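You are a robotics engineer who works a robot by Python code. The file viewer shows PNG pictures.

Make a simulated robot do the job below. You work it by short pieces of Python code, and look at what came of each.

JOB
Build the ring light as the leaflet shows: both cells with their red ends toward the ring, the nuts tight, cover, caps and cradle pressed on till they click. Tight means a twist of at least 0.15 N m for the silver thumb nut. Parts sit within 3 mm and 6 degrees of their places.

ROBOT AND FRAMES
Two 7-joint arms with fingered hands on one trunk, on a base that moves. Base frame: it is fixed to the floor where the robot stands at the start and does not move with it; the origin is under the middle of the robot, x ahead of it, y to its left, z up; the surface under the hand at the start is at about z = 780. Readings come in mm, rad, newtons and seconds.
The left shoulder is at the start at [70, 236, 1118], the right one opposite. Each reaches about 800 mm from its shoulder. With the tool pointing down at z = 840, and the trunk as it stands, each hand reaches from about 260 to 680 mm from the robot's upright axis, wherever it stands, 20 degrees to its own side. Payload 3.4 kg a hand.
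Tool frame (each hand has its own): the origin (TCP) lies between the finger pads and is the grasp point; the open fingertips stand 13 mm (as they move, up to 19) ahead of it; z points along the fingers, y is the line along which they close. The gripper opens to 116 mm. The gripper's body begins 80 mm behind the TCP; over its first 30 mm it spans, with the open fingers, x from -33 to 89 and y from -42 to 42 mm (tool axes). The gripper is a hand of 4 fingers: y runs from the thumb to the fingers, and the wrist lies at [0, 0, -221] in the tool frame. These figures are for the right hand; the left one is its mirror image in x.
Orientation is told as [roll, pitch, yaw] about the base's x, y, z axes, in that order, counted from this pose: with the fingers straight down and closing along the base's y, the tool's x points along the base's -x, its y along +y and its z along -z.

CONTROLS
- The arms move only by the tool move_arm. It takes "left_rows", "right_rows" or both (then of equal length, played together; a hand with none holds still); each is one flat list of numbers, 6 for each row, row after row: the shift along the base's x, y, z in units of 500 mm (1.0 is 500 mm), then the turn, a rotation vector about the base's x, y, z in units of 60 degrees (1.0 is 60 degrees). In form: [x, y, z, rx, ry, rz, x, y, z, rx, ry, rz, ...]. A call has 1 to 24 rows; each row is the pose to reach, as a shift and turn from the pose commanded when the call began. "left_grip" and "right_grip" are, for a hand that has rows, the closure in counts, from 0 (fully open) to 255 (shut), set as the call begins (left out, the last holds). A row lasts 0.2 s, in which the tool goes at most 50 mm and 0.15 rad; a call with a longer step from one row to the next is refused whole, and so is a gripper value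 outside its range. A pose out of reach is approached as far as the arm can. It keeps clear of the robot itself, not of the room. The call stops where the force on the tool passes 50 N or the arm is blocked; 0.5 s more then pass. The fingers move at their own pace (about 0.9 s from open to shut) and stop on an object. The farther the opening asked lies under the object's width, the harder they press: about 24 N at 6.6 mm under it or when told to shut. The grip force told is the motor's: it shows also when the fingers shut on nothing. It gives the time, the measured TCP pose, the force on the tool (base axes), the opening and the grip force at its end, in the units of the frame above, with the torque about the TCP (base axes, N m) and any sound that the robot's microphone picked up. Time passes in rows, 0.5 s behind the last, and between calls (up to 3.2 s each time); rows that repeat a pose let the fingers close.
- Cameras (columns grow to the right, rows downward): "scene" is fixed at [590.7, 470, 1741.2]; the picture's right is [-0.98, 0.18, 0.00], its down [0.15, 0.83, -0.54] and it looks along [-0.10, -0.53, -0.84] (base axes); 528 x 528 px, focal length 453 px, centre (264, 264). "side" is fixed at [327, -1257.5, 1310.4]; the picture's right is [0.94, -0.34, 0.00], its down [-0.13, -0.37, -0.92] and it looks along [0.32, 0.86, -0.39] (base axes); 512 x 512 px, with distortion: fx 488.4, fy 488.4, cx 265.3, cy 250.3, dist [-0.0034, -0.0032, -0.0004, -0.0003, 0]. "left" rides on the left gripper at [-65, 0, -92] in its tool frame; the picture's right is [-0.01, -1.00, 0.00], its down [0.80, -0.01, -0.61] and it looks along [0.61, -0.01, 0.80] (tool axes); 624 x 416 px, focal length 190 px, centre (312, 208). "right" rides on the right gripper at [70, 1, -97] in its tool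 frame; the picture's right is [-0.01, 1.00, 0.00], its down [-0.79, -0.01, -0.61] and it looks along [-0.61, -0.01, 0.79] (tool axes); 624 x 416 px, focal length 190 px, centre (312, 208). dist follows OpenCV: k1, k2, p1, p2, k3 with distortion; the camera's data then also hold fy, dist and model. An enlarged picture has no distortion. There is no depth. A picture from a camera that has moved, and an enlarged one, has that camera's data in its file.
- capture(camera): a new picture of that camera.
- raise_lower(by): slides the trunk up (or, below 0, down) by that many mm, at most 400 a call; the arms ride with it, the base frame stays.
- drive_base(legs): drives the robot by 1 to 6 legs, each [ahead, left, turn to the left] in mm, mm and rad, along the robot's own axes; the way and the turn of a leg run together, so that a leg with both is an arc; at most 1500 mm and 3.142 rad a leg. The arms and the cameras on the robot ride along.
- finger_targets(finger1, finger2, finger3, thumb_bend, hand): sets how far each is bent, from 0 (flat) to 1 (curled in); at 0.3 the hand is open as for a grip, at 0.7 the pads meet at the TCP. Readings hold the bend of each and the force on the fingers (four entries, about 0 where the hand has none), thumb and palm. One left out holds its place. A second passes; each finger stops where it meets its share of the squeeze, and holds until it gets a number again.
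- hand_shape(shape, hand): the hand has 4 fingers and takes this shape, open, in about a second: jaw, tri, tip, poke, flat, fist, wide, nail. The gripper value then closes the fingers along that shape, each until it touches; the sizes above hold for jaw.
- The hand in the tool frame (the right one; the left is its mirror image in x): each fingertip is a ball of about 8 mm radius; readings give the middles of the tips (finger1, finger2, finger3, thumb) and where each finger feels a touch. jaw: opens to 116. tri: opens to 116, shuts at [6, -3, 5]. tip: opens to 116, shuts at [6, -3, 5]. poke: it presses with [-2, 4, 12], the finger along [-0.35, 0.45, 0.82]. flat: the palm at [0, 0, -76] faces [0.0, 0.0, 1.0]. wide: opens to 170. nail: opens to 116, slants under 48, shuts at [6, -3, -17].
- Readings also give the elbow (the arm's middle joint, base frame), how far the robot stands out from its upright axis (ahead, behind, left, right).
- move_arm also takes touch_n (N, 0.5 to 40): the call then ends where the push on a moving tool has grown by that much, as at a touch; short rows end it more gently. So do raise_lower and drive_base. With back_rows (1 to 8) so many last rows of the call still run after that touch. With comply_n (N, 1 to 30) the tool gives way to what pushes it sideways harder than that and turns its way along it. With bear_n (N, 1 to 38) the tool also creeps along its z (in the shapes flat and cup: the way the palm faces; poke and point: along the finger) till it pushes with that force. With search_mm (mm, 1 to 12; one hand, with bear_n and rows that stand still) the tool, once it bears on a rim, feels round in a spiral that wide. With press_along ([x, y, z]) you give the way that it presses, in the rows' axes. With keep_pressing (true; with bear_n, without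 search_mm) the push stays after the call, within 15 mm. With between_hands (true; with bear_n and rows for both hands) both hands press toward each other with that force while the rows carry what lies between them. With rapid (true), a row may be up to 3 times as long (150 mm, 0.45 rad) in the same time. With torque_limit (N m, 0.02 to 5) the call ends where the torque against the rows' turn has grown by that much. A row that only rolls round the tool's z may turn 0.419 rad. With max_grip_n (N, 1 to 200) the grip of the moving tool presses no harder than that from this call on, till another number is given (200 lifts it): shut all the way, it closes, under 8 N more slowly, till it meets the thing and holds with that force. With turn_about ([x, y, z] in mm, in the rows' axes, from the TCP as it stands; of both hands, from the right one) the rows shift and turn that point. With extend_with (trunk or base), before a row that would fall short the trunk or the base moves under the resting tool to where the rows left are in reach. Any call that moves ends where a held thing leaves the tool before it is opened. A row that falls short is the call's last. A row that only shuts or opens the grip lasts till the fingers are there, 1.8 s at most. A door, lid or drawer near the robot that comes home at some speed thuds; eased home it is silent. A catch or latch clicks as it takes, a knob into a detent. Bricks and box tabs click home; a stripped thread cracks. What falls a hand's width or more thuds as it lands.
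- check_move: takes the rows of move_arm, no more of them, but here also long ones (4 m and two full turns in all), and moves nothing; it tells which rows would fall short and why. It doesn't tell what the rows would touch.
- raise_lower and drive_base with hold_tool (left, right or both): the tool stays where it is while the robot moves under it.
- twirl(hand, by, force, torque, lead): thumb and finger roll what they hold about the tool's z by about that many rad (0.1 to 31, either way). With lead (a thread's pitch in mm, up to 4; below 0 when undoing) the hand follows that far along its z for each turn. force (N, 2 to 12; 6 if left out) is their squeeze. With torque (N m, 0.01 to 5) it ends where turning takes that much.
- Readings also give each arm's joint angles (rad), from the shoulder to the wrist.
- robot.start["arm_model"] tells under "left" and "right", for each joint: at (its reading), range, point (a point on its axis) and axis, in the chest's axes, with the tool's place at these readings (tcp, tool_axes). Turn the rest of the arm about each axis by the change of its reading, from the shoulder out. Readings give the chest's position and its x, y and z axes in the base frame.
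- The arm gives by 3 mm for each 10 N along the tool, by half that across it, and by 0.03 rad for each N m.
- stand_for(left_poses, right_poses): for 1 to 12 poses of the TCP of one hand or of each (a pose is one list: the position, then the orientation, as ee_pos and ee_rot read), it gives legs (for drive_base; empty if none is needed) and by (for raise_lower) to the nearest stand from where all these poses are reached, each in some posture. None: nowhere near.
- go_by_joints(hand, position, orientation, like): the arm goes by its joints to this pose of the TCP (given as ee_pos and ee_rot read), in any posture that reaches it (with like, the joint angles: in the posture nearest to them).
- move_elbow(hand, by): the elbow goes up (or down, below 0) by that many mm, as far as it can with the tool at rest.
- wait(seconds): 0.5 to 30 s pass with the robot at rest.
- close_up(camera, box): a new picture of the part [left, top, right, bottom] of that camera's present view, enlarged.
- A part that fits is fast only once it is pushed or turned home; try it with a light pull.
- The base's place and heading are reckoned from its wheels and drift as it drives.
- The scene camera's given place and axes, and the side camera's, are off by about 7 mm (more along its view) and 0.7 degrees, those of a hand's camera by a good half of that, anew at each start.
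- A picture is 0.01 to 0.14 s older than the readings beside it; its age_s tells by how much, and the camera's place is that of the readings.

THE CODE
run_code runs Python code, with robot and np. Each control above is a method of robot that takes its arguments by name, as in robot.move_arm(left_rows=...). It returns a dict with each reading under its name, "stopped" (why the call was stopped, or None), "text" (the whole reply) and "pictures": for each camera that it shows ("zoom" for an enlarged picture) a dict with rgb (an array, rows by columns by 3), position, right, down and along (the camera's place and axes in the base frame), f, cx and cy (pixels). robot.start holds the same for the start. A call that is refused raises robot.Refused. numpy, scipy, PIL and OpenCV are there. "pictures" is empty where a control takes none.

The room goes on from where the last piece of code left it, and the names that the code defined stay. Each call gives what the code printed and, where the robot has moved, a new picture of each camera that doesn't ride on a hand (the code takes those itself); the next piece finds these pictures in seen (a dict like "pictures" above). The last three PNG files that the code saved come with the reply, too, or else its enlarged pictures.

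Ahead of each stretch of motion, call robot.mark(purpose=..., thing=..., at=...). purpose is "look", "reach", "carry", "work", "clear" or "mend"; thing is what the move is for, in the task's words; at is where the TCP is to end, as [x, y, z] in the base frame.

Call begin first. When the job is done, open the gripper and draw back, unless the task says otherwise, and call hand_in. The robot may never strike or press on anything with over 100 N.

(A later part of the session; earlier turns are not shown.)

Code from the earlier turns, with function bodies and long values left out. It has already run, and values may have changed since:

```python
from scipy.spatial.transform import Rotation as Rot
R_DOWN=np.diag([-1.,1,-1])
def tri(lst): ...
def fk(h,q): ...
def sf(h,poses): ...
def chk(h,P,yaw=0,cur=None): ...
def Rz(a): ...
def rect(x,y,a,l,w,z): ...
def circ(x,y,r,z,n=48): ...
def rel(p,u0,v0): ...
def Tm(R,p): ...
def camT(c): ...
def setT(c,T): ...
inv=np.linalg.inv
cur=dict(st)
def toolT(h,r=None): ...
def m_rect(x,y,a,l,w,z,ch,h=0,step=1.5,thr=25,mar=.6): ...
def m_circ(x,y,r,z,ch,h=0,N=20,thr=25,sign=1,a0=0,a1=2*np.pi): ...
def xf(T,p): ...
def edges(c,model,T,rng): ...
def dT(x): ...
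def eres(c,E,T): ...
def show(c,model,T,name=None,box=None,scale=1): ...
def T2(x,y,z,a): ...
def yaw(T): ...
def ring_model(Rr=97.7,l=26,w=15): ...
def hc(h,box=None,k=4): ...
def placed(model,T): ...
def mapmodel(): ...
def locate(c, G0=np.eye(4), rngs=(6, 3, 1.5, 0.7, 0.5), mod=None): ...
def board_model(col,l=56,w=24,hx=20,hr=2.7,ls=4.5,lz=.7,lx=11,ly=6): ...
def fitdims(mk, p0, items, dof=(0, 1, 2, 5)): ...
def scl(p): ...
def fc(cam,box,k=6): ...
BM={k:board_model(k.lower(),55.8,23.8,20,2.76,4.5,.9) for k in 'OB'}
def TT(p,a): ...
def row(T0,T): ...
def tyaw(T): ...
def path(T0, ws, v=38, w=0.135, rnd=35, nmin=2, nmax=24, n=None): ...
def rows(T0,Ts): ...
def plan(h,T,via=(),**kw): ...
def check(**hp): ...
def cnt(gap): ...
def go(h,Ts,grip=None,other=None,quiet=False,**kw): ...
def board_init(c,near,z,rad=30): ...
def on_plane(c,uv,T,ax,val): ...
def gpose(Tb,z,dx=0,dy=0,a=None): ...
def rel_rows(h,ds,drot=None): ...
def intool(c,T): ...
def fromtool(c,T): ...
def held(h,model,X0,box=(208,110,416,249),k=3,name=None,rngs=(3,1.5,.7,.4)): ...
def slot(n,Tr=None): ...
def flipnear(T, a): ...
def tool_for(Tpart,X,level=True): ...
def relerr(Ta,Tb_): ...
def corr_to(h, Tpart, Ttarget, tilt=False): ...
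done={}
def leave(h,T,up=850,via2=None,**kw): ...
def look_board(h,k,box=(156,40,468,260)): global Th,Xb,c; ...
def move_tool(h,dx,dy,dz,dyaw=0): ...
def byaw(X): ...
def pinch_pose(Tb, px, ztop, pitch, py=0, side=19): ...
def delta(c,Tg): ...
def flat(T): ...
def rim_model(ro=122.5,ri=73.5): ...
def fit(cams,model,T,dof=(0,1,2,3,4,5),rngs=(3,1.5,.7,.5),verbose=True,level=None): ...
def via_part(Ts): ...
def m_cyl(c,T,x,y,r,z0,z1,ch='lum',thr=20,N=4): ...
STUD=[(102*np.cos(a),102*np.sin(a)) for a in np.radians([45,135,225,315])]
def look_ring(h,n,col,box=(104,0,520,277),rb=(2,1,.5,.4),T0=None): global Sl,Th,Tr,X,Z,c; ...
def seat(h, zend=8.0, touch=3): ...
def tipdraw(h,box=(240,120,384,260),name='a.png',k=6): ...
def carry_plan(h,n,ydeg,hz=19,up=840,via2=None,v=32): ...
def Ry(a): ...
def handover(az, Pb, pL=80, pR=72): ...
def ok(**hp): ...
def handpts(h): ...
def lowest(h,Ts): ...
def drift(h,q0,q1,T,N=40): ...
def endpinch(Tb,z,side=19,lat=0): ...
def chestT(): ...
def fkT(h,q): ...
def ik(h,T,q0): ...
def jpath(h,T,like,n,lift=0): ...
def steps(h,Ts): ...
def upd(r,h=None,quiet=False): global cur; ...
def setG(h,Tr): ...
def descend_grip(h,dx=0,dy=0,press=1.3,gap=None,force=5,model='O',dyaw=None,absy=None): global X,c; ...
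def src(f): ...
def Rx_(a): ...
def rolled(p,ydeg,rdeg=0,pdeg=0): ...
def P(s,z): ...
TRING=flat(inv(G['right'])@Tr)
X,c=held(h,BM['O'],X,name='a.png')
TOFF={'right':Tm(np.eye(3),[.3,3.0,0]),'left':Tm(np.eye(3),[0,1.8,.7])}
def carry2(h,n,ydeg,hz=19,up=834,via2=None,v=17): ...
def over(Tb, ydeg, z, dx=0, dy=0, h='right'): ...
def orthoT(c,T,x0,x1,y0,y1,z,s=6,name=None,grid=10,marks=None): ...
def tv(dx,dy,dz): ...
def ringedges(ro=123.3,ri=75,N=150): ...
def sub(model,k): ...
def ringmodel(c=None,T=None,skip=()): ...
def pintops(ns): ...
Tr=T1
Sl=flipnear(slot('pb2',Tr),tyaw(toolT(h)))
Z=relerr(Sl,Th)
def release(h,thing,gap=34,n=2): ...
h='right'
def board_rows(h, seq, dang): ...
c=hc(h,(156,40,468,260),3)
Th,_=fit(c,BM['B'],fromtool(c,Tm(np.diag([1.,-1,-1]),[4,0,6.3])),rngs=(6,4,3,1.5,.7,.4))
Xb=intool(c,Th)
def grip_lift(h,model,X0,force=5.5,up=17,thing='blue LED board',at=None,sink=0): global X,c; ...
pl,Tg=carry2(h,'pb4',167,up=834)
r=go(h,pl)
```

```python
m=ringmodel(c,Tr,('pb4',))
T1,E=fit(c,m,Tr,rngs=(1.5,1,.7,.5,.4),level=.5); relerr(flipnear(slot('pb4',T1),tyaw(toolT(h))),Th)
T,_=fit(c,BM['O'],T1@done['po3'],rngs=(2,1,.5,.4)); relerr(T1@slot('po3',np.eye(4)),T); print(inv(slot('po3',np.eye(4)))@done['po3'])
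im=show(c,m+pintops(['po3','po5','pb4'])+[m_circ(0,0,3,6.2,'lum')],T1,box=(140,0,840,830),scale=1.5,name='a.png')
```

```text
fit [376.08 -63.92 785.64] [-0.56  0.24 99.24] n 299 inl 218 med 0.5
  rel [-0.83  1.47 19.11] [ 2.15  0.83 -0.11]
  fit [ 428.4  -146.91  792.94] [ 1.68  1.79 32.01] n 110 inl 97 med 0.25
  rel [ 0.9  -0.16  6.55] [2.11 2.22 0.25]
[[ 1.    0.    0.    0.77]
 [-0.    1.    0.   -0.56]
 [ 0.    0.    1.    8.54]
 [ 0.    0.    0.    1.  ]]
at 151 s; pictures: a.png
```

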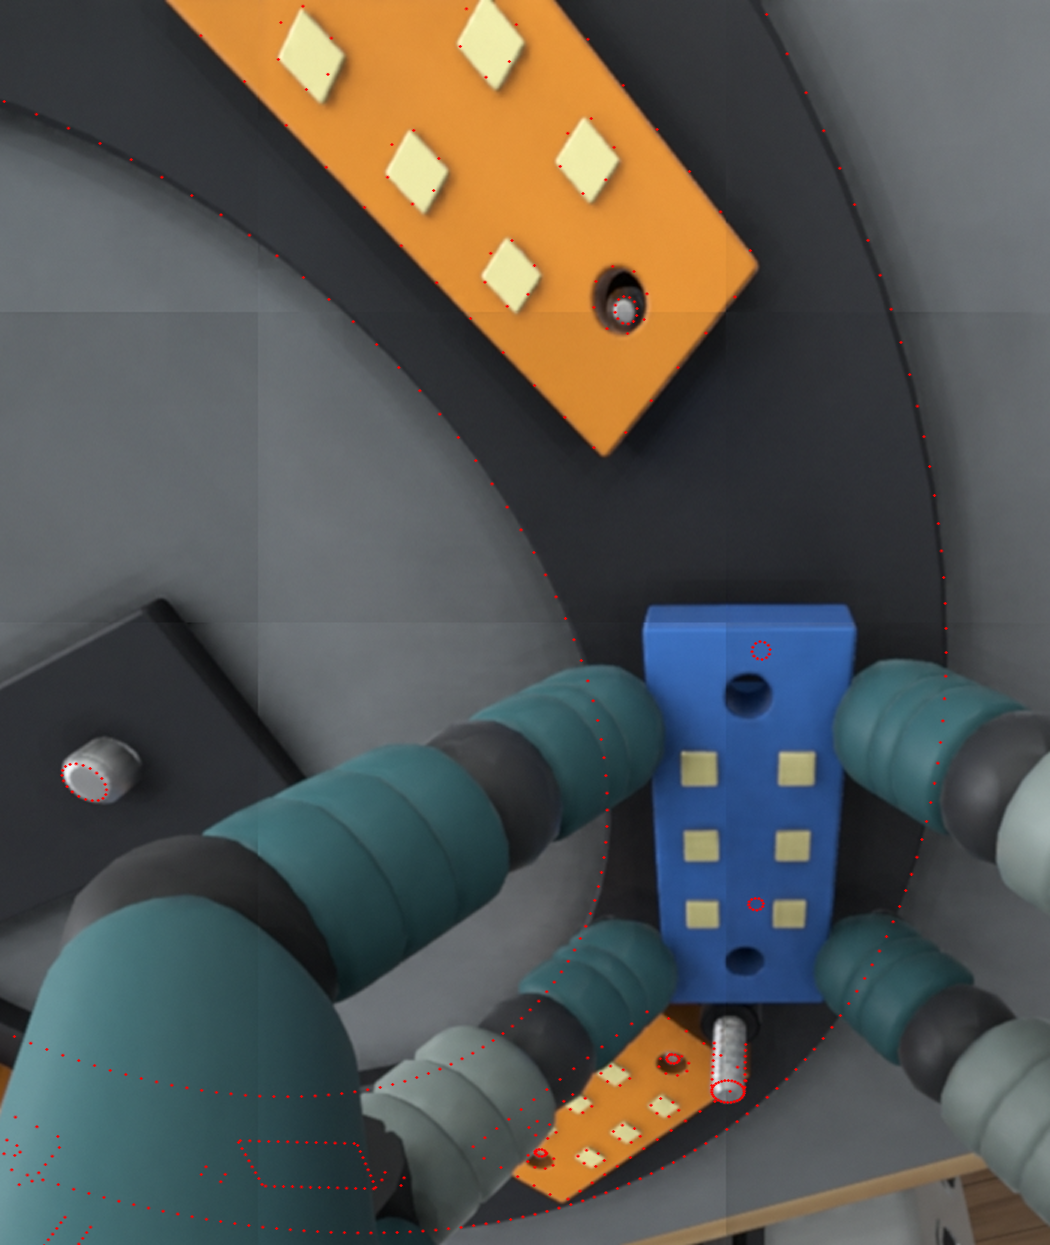

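```python
seat(h,8.5)
look_ring(h,'pb4','B',T0=Tr)
```

```text
t 153.0 stopped: stopped in row 6 (right hand): the force on the tool changed by as much as was asked; the commanded pose now lies on the row's line, as far along as the tool got []
  right [353.9, -156.1, 803.8] [ -2.12  -0.06 167.19] F [1.0, 0.0, -0.1] M [-0.02, -0.03, 0.02] gap 22.8 grip 5.1 ff [4.7, 5.1, 4.5, 0.0, 4.5, 0.1] touch [[18.8, 12.3, 4.3], [-19.2, 12.1, 5.4], [-19.4, -12.1, 5.1], [19.2, -13.0, 4.6]]
  err [-0.29 -1.17 -4.62] [0.   0.   0.09] q [0.894, 0.592, -2.379, 2.187, -2.868, 1.187, 1.009] chest z 1325.6
  tips [[19.1, 18.3, 4.7], [-19.6, 18.9, 3.2], [-19.5, -18.0, 4.7], [18.6, -17.7, 4.3]]
  fit [376.28 -62.88 786.44] [-0.67  0.21 99.05] n 285 inl 199 med 0.48
  in tool [ 2.53 -0.83  6.06]
  rel [-0.25  0.71 13.21] [1.99 0.58 0.11]
at 153 s; pictures: scene, side, a.png
```

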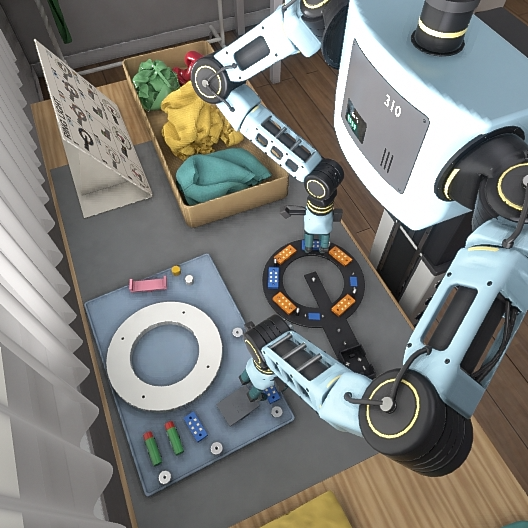

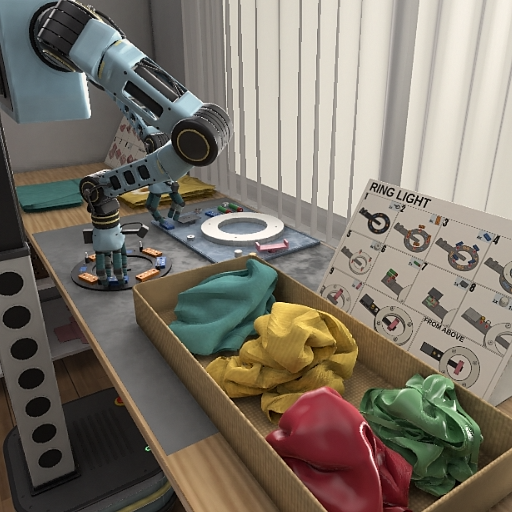

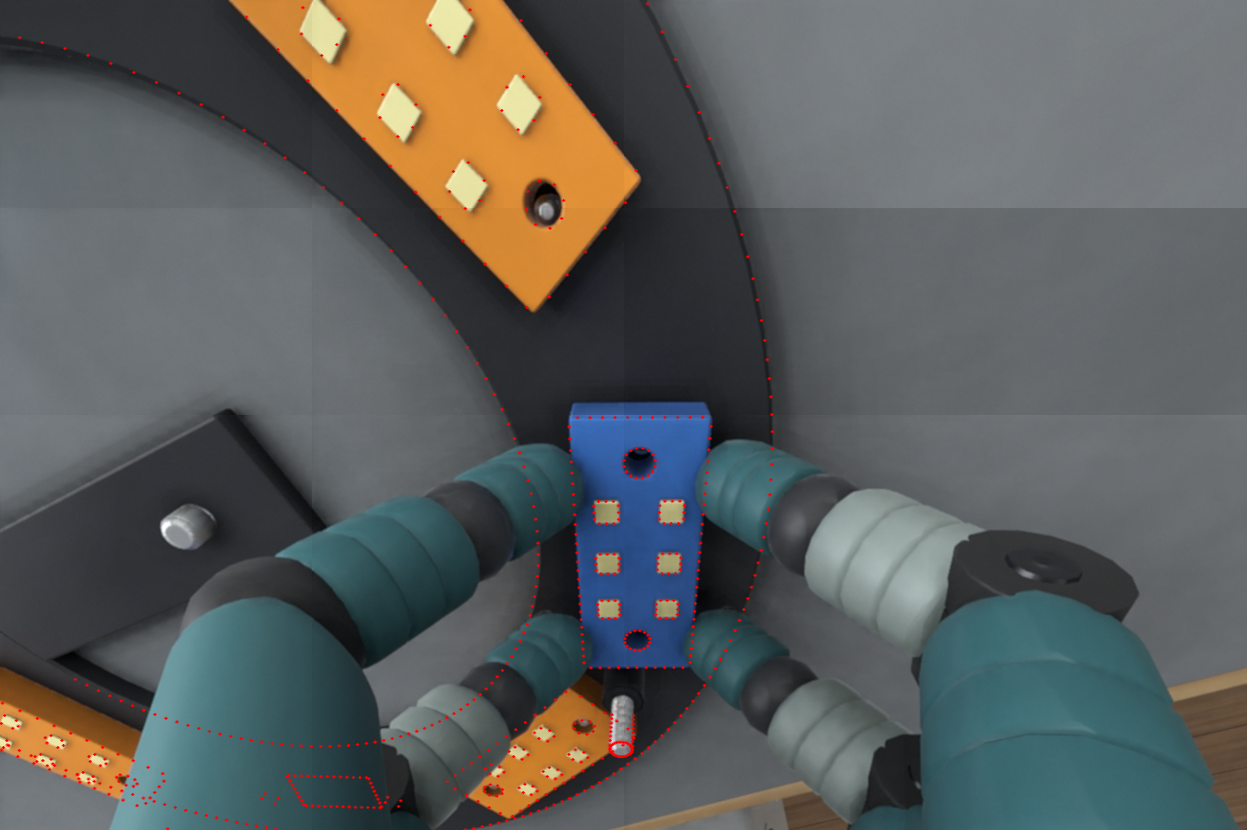

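```python
off=Z[:3,2]*6; d,rv=corr_to(h,Th,Sl@T2(off[0],off[1],Z[2,3],0)); print(d,rv)
d=d*1.2
go(h,rel_rows(h,[[d[0],d[1],0],[d[0],d[1],-1.5],[d[0],d[1],-3.5],[d[0],d[1],-5.5]],rv),touch_n=4)
look_ring(h,'pb4','B',T0=Tr)
```

```text
[ 0.09 -0.96  0.  ] [ 0.  0. -0.]
t 154.2 stopped: None []
  right [352.5, -157.2, 800.9] [ -2.18   0.   167.3 ] F [1.9, 1.0, 2.5] M [0.02, 0.02, 0.04] gap 22.6 grip 5.4 ff [4.4, 5.8, 4.6, 0.0, 6.1, 0.0] touch [[19.0, 12.6, 4.5], [-18.4, 12.8, 5.7], [-18.9, -11.2, 5.3], [18.5, -11.6, 5.4]]
  err [ 1.51 -0.05 -2.6 ] [-0.04  0.07 -0.25] q [0.902, 0.576, -2.402, 2.173, -2.873, 1.173, 1.03] chest z 1325.3
  tips [[18.6, 17.8, 4.1], [-19.6, 18.9, 3.2], [-19.5, -18.0, 4.7], [18.6, -17.7, 4.3]]
  fit [377.06 -63.57 785.77] [-0.57  0.08 99.07] n 269 inl 185 med 0.55
  in tool [ 2.61 -1.1   5.88]
  rel [-0.33 -0.47  8.8 ] [ 0.85 -0.06  0.25]
at 154 s; pictures: scene, side, a.png
```

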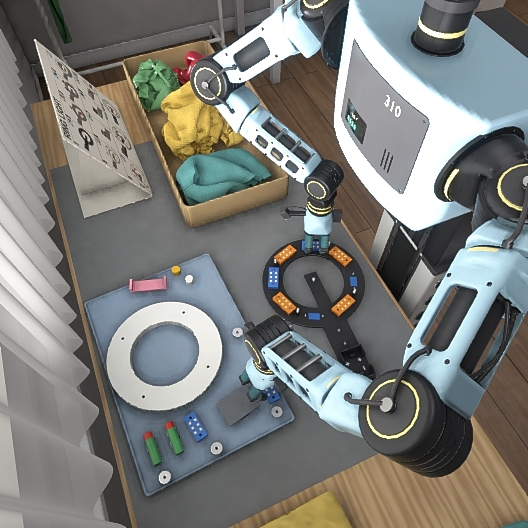

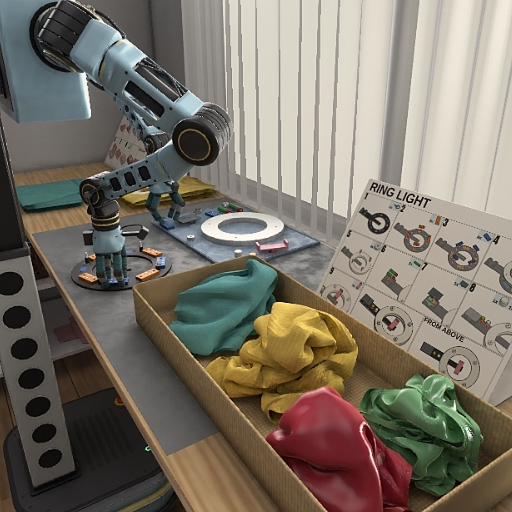

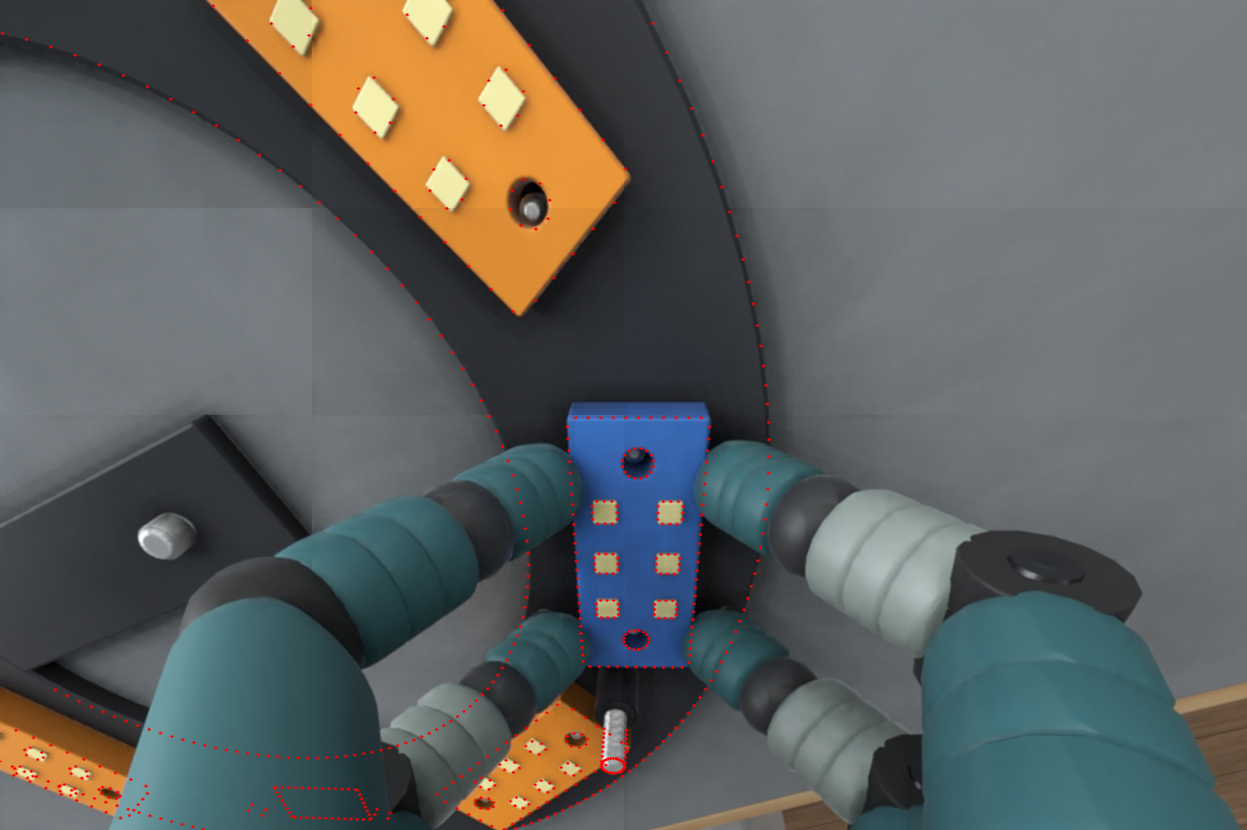

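```python
done['pb4']=slot('pb4',np.eye(4))@T2(0,0,8.5,0); unsure={'pb2','pb4'}
def pose6(T): 
    e=Rot.from_matrix(T[:3,:3]@R_DOWN.T).as_euler('xyz'); return [float(v) for v in T[:3,3]]+[float(v) for v in e]
print(pose6(toolT('right')),cur['right_ee_rot'])
DC=np.array([741.5,65.5]); 
def ringgrip(cen,ang,z,h):
    a=np.radians(ang); p=[cen[0]+97.4*np.cos(a),cen[1]+97.4*np.sin(a),z]
    return TT(p,a-np.pi/2)
L1=ringgrip(DC,90.5,803,'left'); R1=ringgrip(DC,300.5,803,'right'); L2=ringgrip(TRING[:2,3],84,803,'left'); R2=ringgrip(TRING[:2,3],294,803,'right')
for T in(L1,R1,L2,R2): print(T[:3,3],np.degrees(tyaw(T)))
r=robot.stand_for(left_poses=[pose6(L1),pose6(L2)],right_poses=[pose6(R1),pose6(R2)]); print(r['text'])
far=[TT([763,316,802],np.radians(15)),TT([783,259,801],np.radians(-75))]
studs=[xf(TRING,np.array([x,y,30.])) for x,y in STUD]; print(studs)
r=robot.stand_for(left_poses=[pose6(T) for T in far]); print(r['text'])
r=robot.stand_for(left_poses=[pose6(T) for T in far]+[pose6(TT([340,162,800],np.radians(-80))),pose6(TT(studs[0],0.)),pose6(TT(studs[3],0.))]); print(r['text'])
```

```text
[352.5, -157.2, 800.9, -0.03799999999999981, 2.220446049250313e-16, 2.92] [-0.038, 0.0, 2.92]
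[740.65 162.9  803.  ] 0.5000000000000071
[790.93 -18.42 803.  ] -149.5
[385.83  35.17 803.  ] -5.999999999999996
[ 415.26 -150.68  803.  ] -156.00000000000003
legs: None
by: None
[array([292.61,  -2.46, 814.9 ]), array([ 316.42, -144.74,  814.9 ]), array([ 458.69, -120.93,  814.9 ]), array([434.88,  21.34, 814.9 ])]
legs: [[0.0, 0.0, -0.262]]
by: -300.0
legs: None
by: None
at 154 s; pictures: scene, side
```

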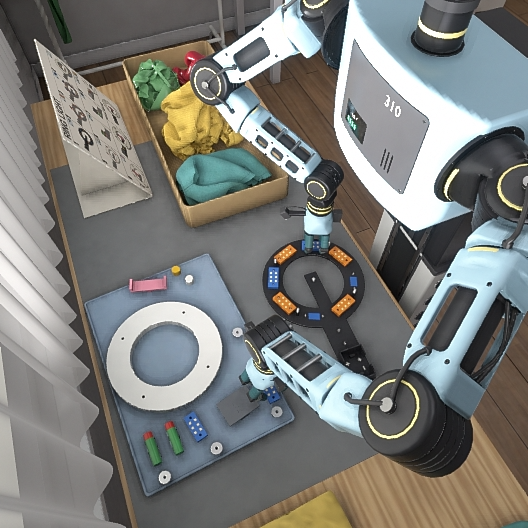

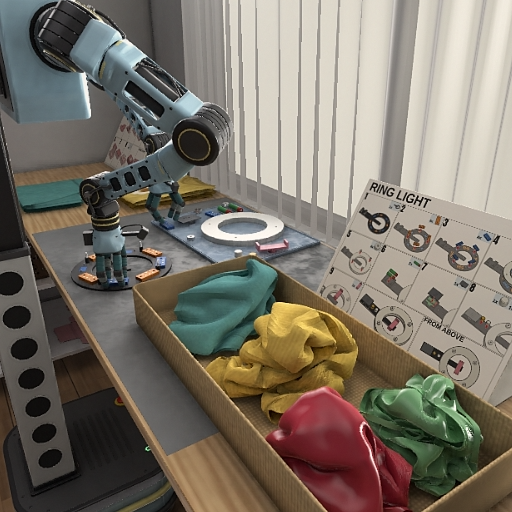

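```python
h='left'; look_board(h,'B3')
orthoT(c,Th,-45,45,-55,55,-4.8,7,'b.png'); orthoT(c,Th,-45,45,-55,55,5.4,7,'c.png')
```

```text
fit [538.93 185.13 794.21] [  0.14  -0.   105.59] n 169 inl 165 med 0.17
  in tool [ 3.16  1.73 26.48] [ 0.01 -0.09 -0.  ]
at 154 s; pictures: a.png, b.png, c.png
```

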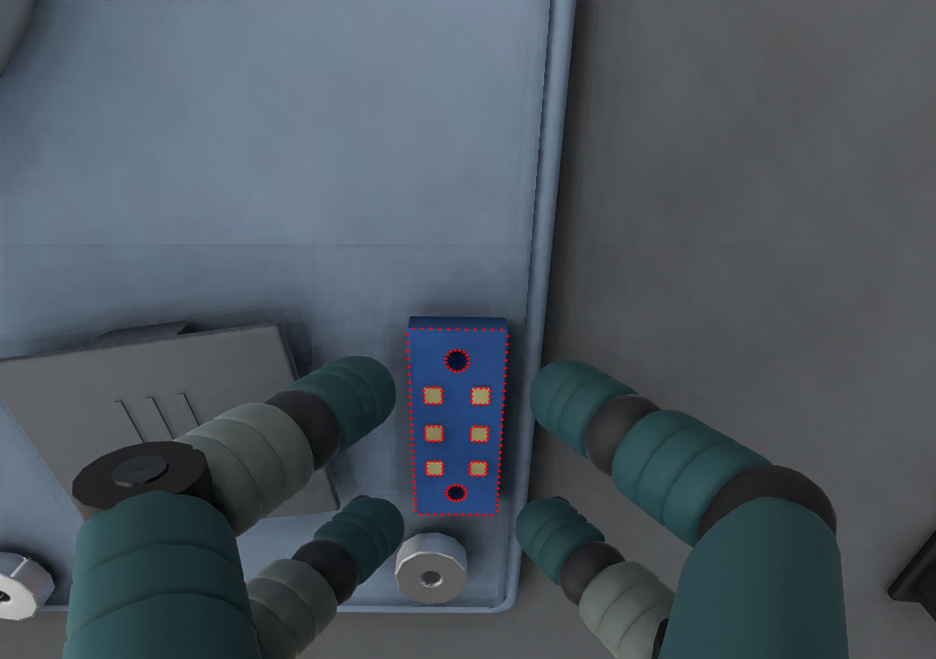

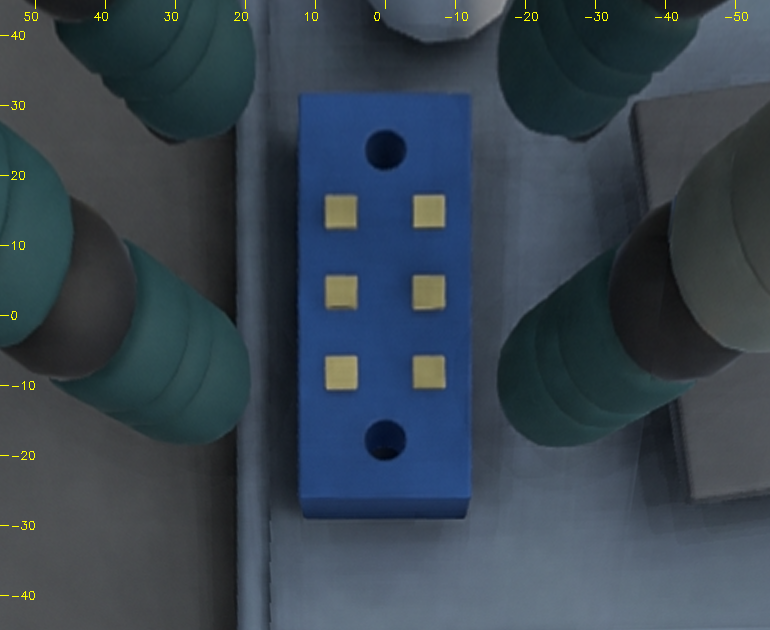

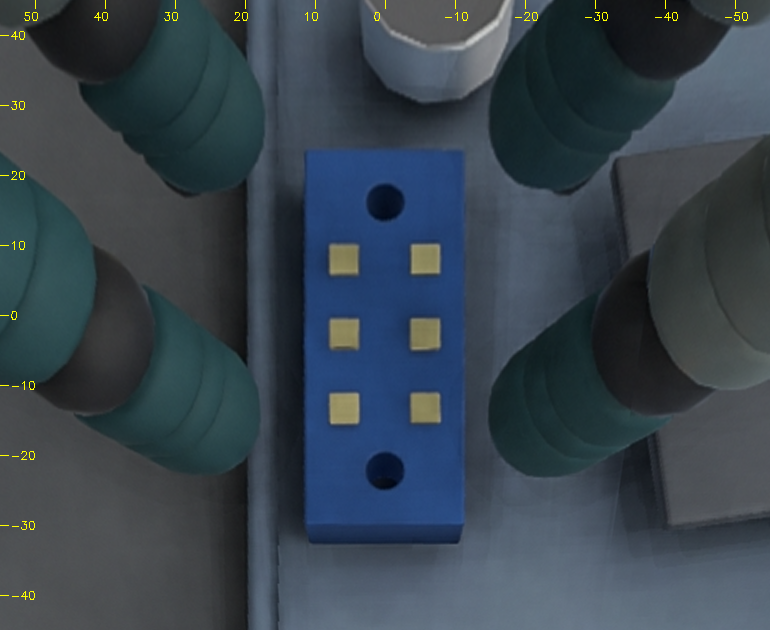

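```python
def board_rows(h,seq,dang):
    Tt=fromtool(c,np.eye(4)); mid={'right':-.5,'left':.1}[h]; Fb=flat(Th)
    dy=(yaw(Fb)+np.pi+np.radians(dang)-tyaw(Tt)+np.pi)%(2*np.pi)-np.pi
    fcen=xf(Tt,np.array([0,mid,4.3])); ds=[]
    for x,y,z in seq:
        d=xf(Fb,np.array([x,y,0.]))-fcen; d[2]=-(Xb[2,3]-z); ds.append(d)
    return rel_rows(h,ds,[0,0,dy])
def pad_front(Ts,n,T0): return [T0]*(n-len(Ts))+Ts
plL=board_rows('left',[(-3.5,1,23),(-4,0,18),(-4.5,-1,13),(-4.5,-1.5,10.2),(-4.5,-4,9.8),(-4.5,-7,9.8),(-4.5,-9.5,9.8)],0)
RG=ringgrip(DC,264,842,'right'); RG[:3,3]-=RG[:3,:3]@TOFF['right'][:3,3]
release('right','blue LED board')
p0=toolT('right')[:3,3]
plR=plan('right',RG,via=[[p0[0],p0[1],856],[RG[0,3]-30,RG[1,3]-10,856]],rnd=25,rwin=(.2,.9),v=42)
print(len(plR),ok(right=plR))
robot.mark(purpose='reach',thing='blue LED board (off the tray rim)',at=[float(v) for v in plL[-1][:3,3]])
r=go('left',plL,grip=cnt(31),other=('right',plR,cnt(36)))
c=hc(h,(156,40,468,260),3); Th,_=fit(c,BM['B'],fromtool(c,Tm(np.diag([1.,-1,-1]),[4.5,-5,9.8])),rngs=(6,4,3,1.5,.7,.4)); Xb=intool(c,Th); print(Xb[:3,3],np.degrees(byaw(Xb)))
show(c,BM['B'],Th,'a.png'); orthoT(c,Th,-45,45,-55,55,-4.8,7,'b.png')
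```

```text
gap 34.0
13 ok
t 159.4 stopped: None []
  left [546.5, 184.3, 805.1] [ -0.06   0.06 -74.31] F [0.1, 0.3, 0.7] M [0.03, 0.03, -0.03] gap 31.1 grip 0.0 ff [0.0, 0.0, 0.0, 0.0, 0.1, 0.0] touch None
  right [730.6, -28.3, 843.9] [  0.11   0.17 173.78] F [-1.2, 0.3, 1.5] M [0.01, 0.02, 0.02] gap 35.8 grip 0.0 ff [0.0, 0.0, 0.0, 0.0, 0.0, 0.1] touch None
  err [ 0.12 -1.17  1.02] [0.06 0.02 0.01] q [1.223, 0.63, -2.133, 1.695, -2.049, 0.888, -1.754] chest z 1325.3
  tips [[-19.3, 24.3, 4.8], [18.9, 22.5, 5.0], [18.8, -22.6, 4.9], [-18.8, -23.0, 4.5]]
  fit [543.37 186.92 795.06] [ -0.08  -0.16 105.43] n 169 inl 168 med 0.19
[ 3.87 -3.52  9.75] -0.18407506084626624
at 159 s; pictures: scene, side, a.png, b.png
```

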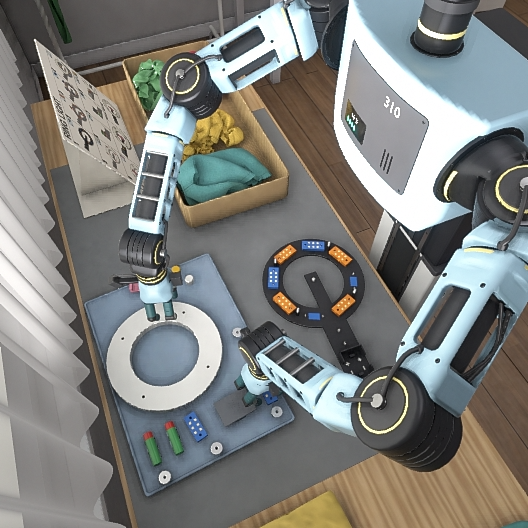

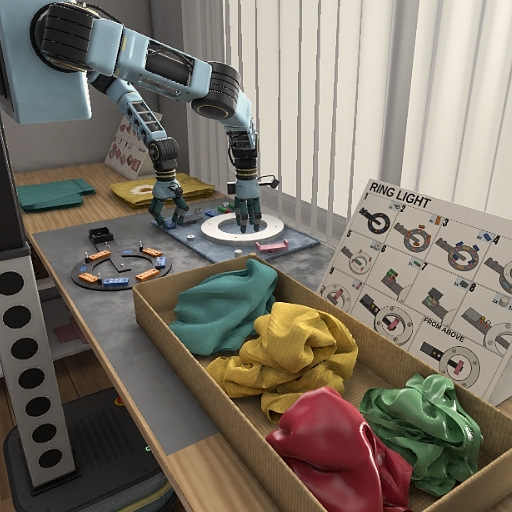

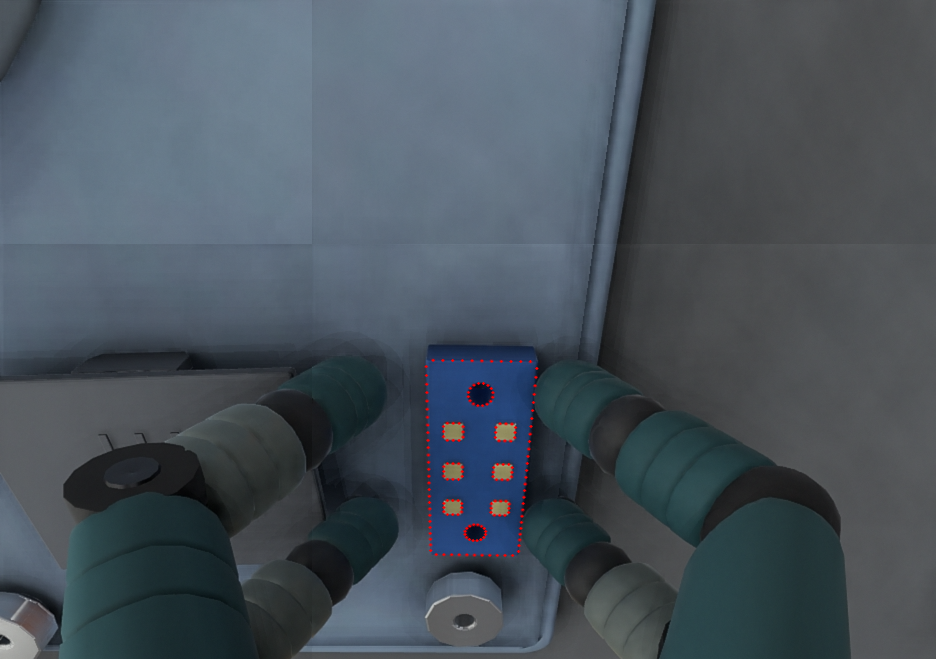

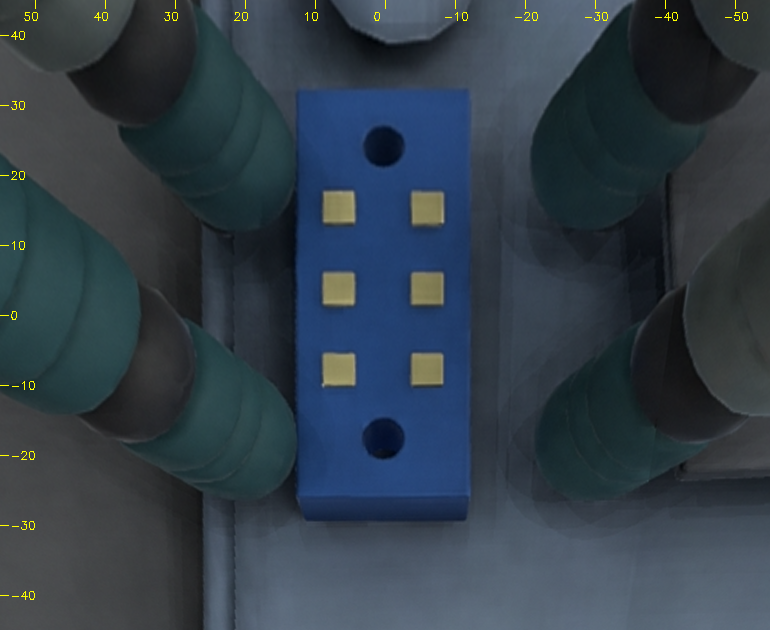

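```python
pl=board_rows('left',[(-3.9,-3.3,9.7),(-3.9,-3.3,8.5),(-3.9,-3.3,6.2),(-3.9,-3.3,4.4)],0)
robot.mark(purpose='reach',thing='blue LED board',at=[float(v) for v in pl[-1][:3,3]])
r=go(h,pl,grip=cnt(24.8))
c=hc(h,(156,40,468,260),3); Th,_=fit(c,BM['B'],fromtool(c,Tm(np.diag([1.,-1,-1]),[4,0,5.3])),rngs=(6,4,3,1.5,.7,.4)); Xb=intool(c,Th); print(Xb[:3,3],np.degrees(byaw(Xb)))
show(c,BM['B'],Th,'a.png')
```

```text
t 160.8 stopped: None []
  left [547.3, 182.8, 803.1] [ -0.06   0.11 -74.31] F [-0.5, 0.1, 8.6] M [0.09, 0.02, 0.0] gap 25.5 grip 1.5 ff [1.4, 3.2, 3.3, 0.0, 1.7, 0.1] touch [[-18.5, 11.2, 5.5], [19.6, 12.1, 6.9], [17.9, -12.5, 6.0], [-18.8, -13.2, 5.6]]
  err [-1.12  1.38 -3.35] [-0.06 -0.02 -0.18] q [1.216, 0.623, -2.133, 1.681, -2.047, 0.883, -1.758] chest z 1325.6
  tips [[-19.7, 17.1, 2.8], [18.9, 18.1, 4.3], [18.8, -18.1, 3.8], [-19.1, -19.1, 3.3]]
  fit [547.24 187.19 794.76] [  0.16  -0.01 103.21] n 147 inl 144 med 0.15
[3.73 0.23 7.09] -2.289919932490715
at 161 s; pictures: scene, side, a.png
```

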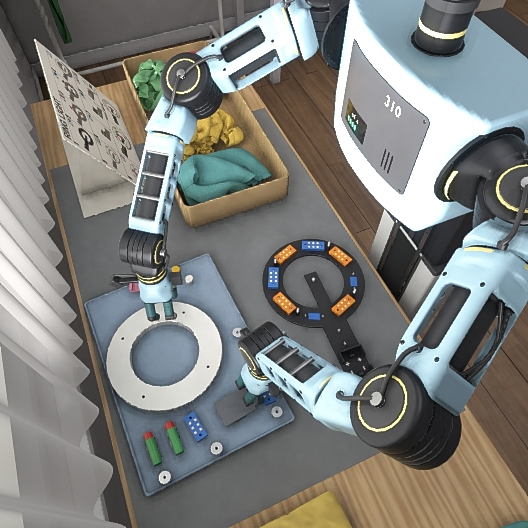

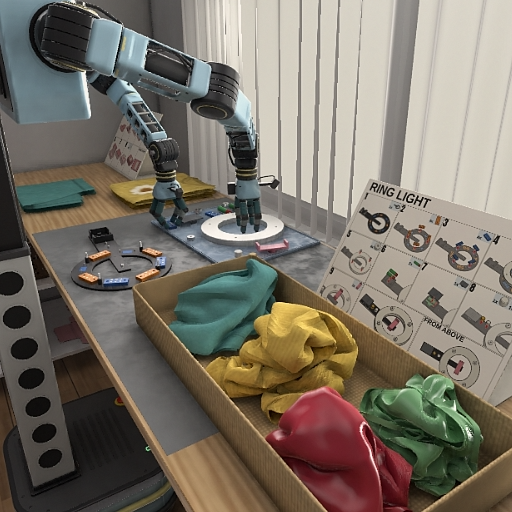

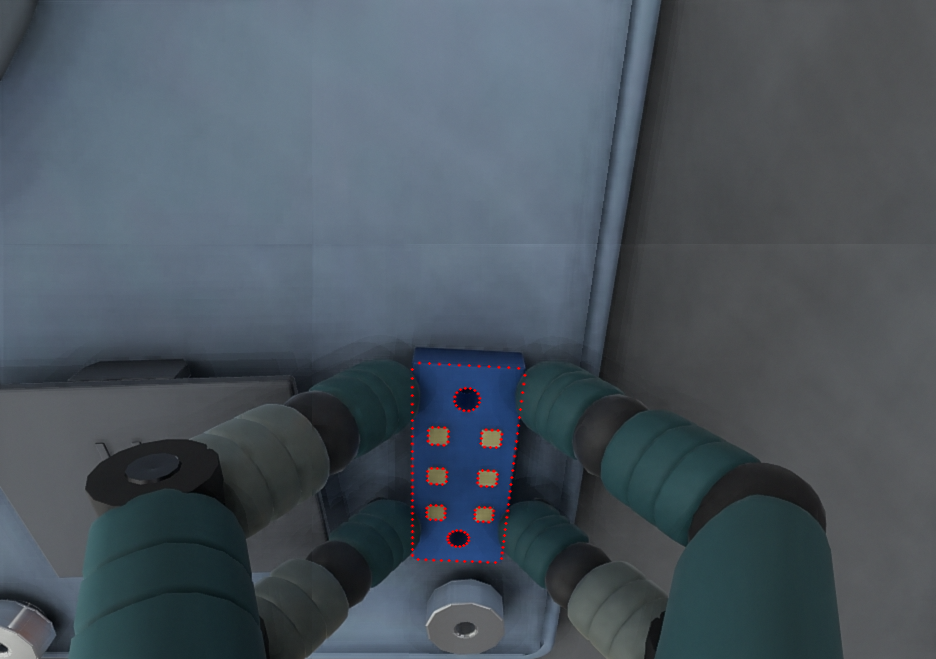

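```python
robot.mark(purpose='mend',thing='blue LED board (seat the fingertips lower)',at=[547.,183.,800.])
r=go(h,rel_rows(h,[[0,0,0]]*2),grip=cnt(28.4))
c=hc(h,(156,40,468,260),3); Th,_=fit(c,BM['B'],Th,rngs=(4,3,1.5,.7,.4)); Xb=intool(c,Th); print(Xb[:3,3],np.degrees(byaw(Xb)))
show(c,BM['B'],Th,'a.png')
```

```text
t 162.1 stopped: None []
  left [547.4, 183.6, 802.3] [ -0.06   0.06 -74.31] F [-0.5, -0.3, 0.6] M [-0.02, -0.01, 0.03] gap 26.2 grip 0.1 ff [0.1, 0.1, 0.0, 0.1, 0.0, 0.0] touch None
  err [-0.1 -0.8  0.8] [0.06 0.02 0.  ] q [1.216, 0.623, -2.133, 1.681, -2.047, 0.883, -1.758] chest z 1324.6
  tips [[-18.8, 21.5, 4.9], [19.2, 22.2, 4.5], [18.9, -21.9, 4.8], [-19.5, -21.6, 5.5]]
  fit [548.42 188.61 794.68] [  0.17  -0.06 103.65] n 169 inl 164 med 0.15
[3.83 0.56 6.85] -1.9663231938232035
at 162 s; pictures: scene, side, a.png
```

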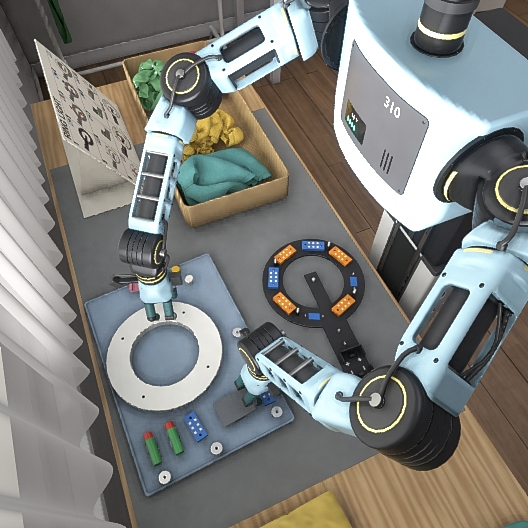

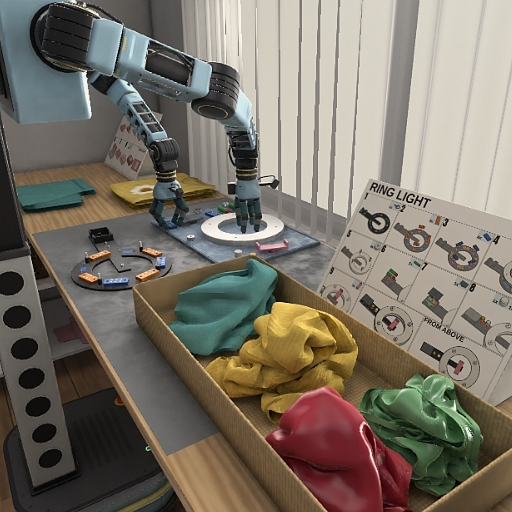

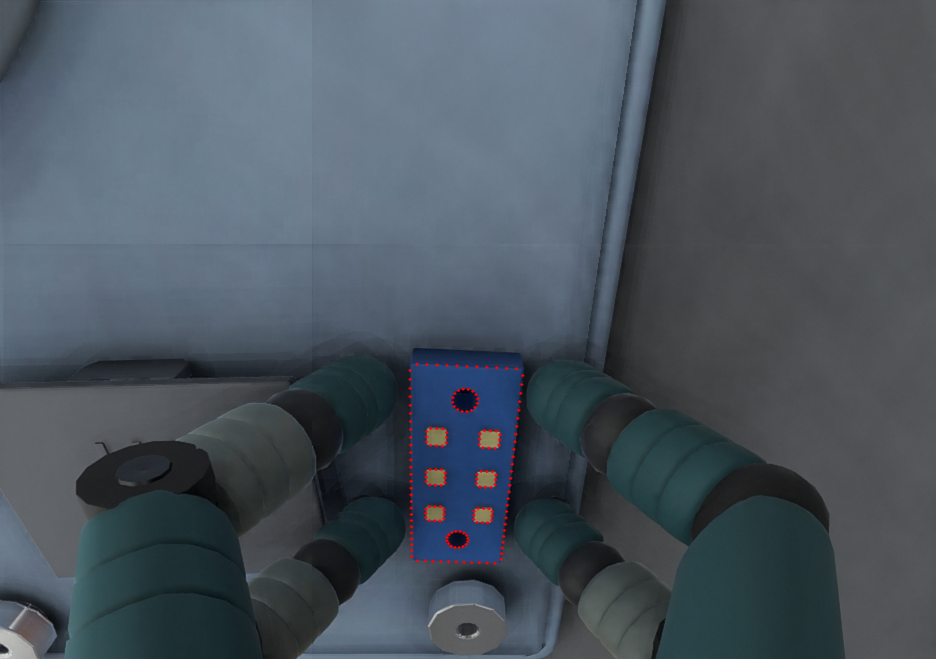

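```python
robot.mark(purpose='reach',thing='blue LED board',at=[547.,183.,800.])
r=go(h,rel_rows(h,[[0,0,-1.6],[0,0,-2.3]]))
c=hc(h,(156,40,468,260),3); Th,_=fit(c,BM['B'],Th,rngs=(4,3,1.5,.7,.4)); Xb=intool(c,Th); print(Xb[:3,3],np.degrees(byaw(Xb)))
if Xb[2,3]<6.0 and cur['left_contact_force'][2]<6:
    grip_lift(h,BM['B'],Xb,at=[280.,-40.,810.],sink=0,up=19)
```

```text
t 163.1 stopped: None []
  left [548.4, 183.3, 801.2] [ -0.06   0.06 -74.31] F [-0.6, 1.8, 10.0] M [-0.06, 0.03, 0.0] gap 28.5 grip 0.2 ff [2.0, 2.2, 1.6, 0.0, 4.4, 0.1] touch [[-18.7, 23.1, 13.4], [18.6, 24.3, 12.5], [19.1, -24.0, 12.4], [-19.4, -23.5, 13.7]]
  err [-1.   0.3 -1.2] [0. 0. 0.] q [1.213, 0.62, -2.131, 1.672, -2.046, 0.88, -1.763] chest z 1324.8
  tips [[-19.3, 22.3, 3.4], [19.1, 21.3, 4.7], [19.5, -21.4, 4.6], [-19.3, -22.8, 3.9]]
  fit [549.38 188.21 794.69] [ -0.01  -0.04 103.46] n 169 inl 167 med 0.14
[3.92 0.34 5.73] -2.023370235455073
at 163 s; pictures: scene, side, 1101_zoom.png, 1102_zoom.png, 1103_zoom.png
```

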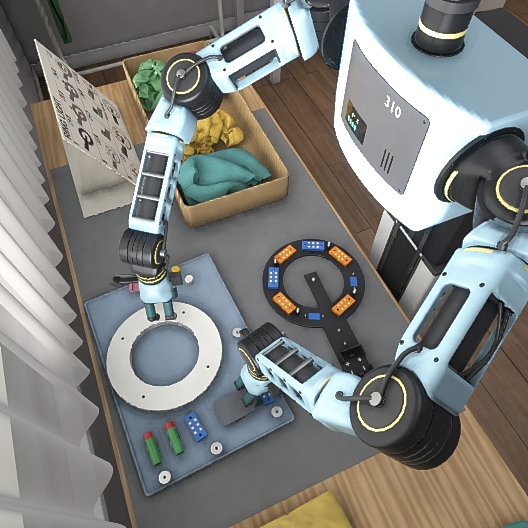

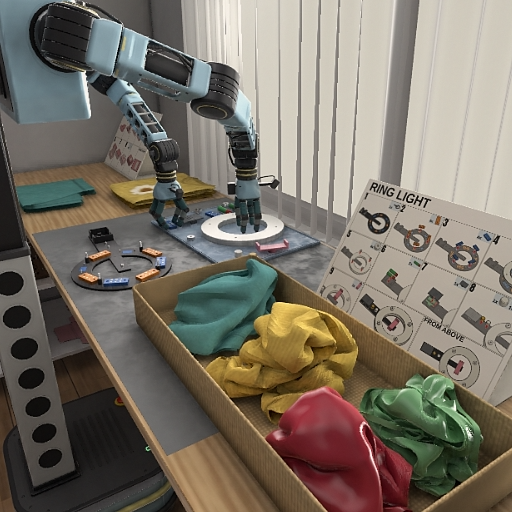

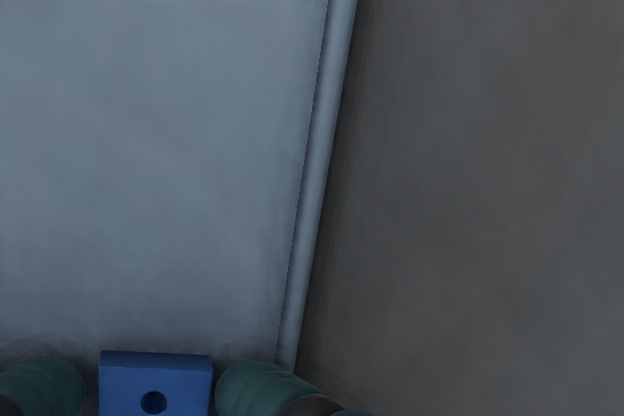

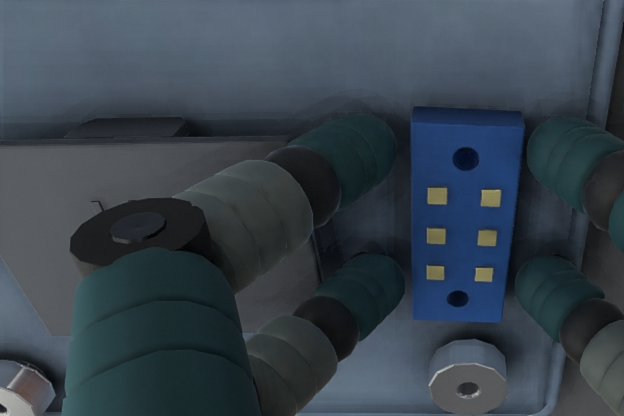

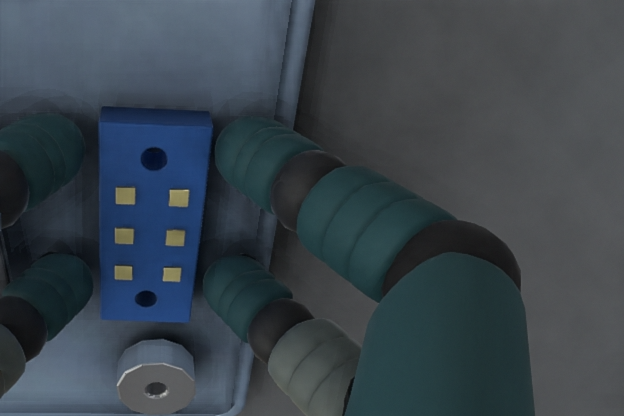

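```python
grip_lift(h,BM['B'],Xb,at=[280.,-40.,810.],sink=-.9,up=19)
```

```text
t 164.3 stopped: None []
  left [548.0, 183.2, 801.7] [ -0.11  -0.17 -74.43] F [-0.6, 0.9, 9.0] M [-0.03, 0.02, -0.02] gap 23.0 grip 5.3 ff [5.7, 6.1, 6.3, 0.0, 7.1, 0.0] touch [[-18.5, 13.8, 6.8], [19.4, 14.9, 7.2], [18.3, -14.2, 7.2], [-19.0, -16.1, 9.3]]
  err [0.4 0.1 0.4] [0.24 0.01 0.11] q [1.211, 0.618, -2.131, 1.672, -2.047, 0.88, -1.761] chest z 1324.8
  tips [[-19.1, 18.3, 4.0], [19.4, 17.8, 4.1], [18.6, -18.0, 4.2], [-18.1, -18.0, 3.1]]
t 165.5 stopped: None []
  left [547.1, 183.9, 817.6] [  0.    -0.06 -74.31] F [0.1, -0.6, 0.5] M [-0.02, 0.0, -0.05] gap 22.6 grip 5.8 ff [4.3, 4.2, 4.3, 0.1, 4.2, 0.0] touch [[-19.1, 11.8, 4.0], [19.4, 11.8, 4.3], [18.1, -12.1, 4.3], [-18.6, -11.7, 3.9]]
  err [ 0.9 -0.7  3.1] [-0.14  0.08 -0.11] q [1.248, 0.649, -2.126, 1.737, -2.042, 0.913, -1.749] chest z 1325.3
  tips [[-19.1, 18.3, 4.0], [19.4, 17.8, 4.1], [18.6, -18.0, 4.2], [-18.1, -18.0, 3.1]]
  fit [547.64 188.5  809.59] [ -0.07   0.06 104.75] n 153 inl 146 med 0.17
  in tool [4.5  0.63 5.7 ] [-0.15 -0.07  0.79]
[[-23.35 -18.     1.62]
 [ 15.13 -16.97   1.57]
 [ 13.84  18.82   1.57]
 [-22.85  18.31   2.62]]
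at 166 s; pictures: scene, side, a.png
```

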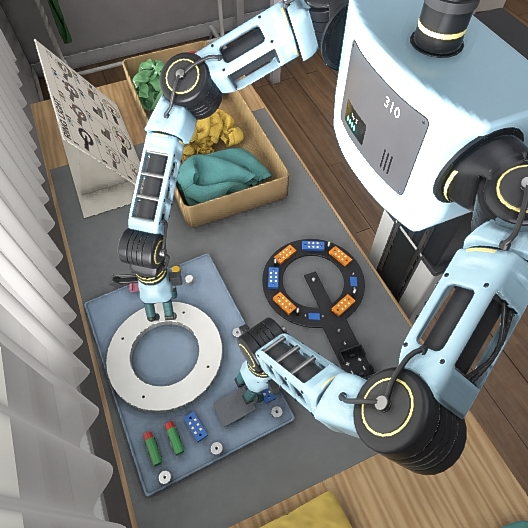

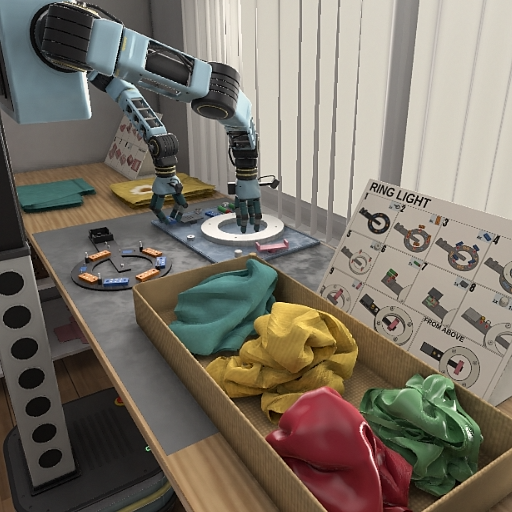

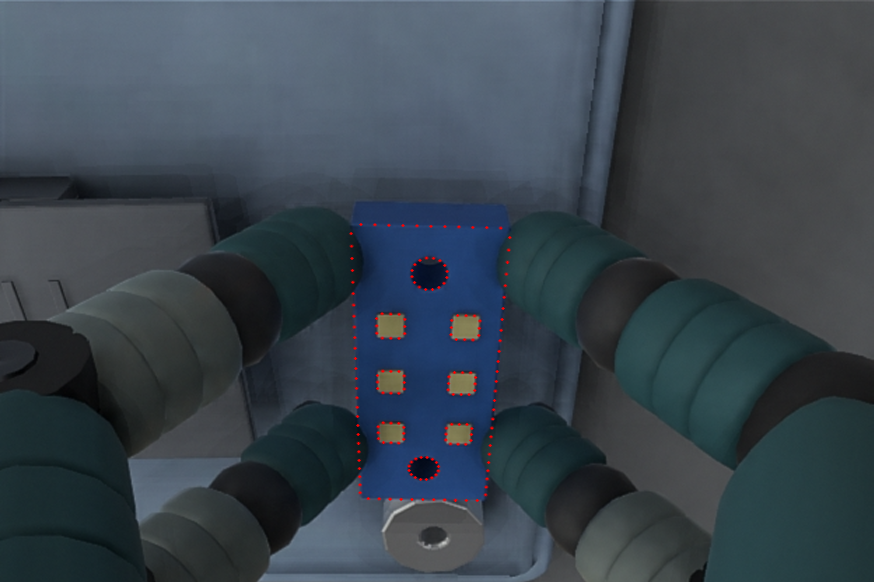

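```python
pl,Tg=carry2(h,'pb6',-103,up=836,v=18.5,hz=20); print(len(pl),Tg[:3,3],ok(left=pl))
r=go(h,pl)
if not r['stopped']: look_ring(h,'pb6','B',rb=(3,2,1,.5,.4))
```

```text
23 [276.97 -40.37 811.08] ok
t 170.9 stopped: None []
  left [276.8, -39.7, 810.8] [  -0.29    0.17 -102.9 ] F [0.2, 0.4, 0.0] M [0.0, -0.02, -0.03] gap 22.2 grip 5.5 ff [4.2, 4.1, 4.3, 0.0, 4.1, 0.1] touch [[-18.3, 11.9, 4.3], [19.1, 11.9, 5.4], [17.0, -12.0, 5.5], [-18.6, -11.8, 3.6]]
  err [ 0.17 -0.67  0.28] [-0.13 -0.11  0.15] q [0.796, 0.014, -2.311, 1.939, -2.578, 1.367, -1.222] chest z 1324.4
  tips [[-19.1, 18.3, 4.0], [19.4, 17.8, 4.1], [18.6, -18.0, 4.2], [-18.1, -18.0, 3.1]]
  fit [379.79 -62.18 784.87] [ 0.07  0.04 99.2 ] n 326 inl 248 med 0.35
  in tool [4.24 0.75 5.45]
  rel [ 1.89  5.6  20.54] [-0.26  0.15 -0.69]
at 171 s; pictures: scene, side, a.png
```

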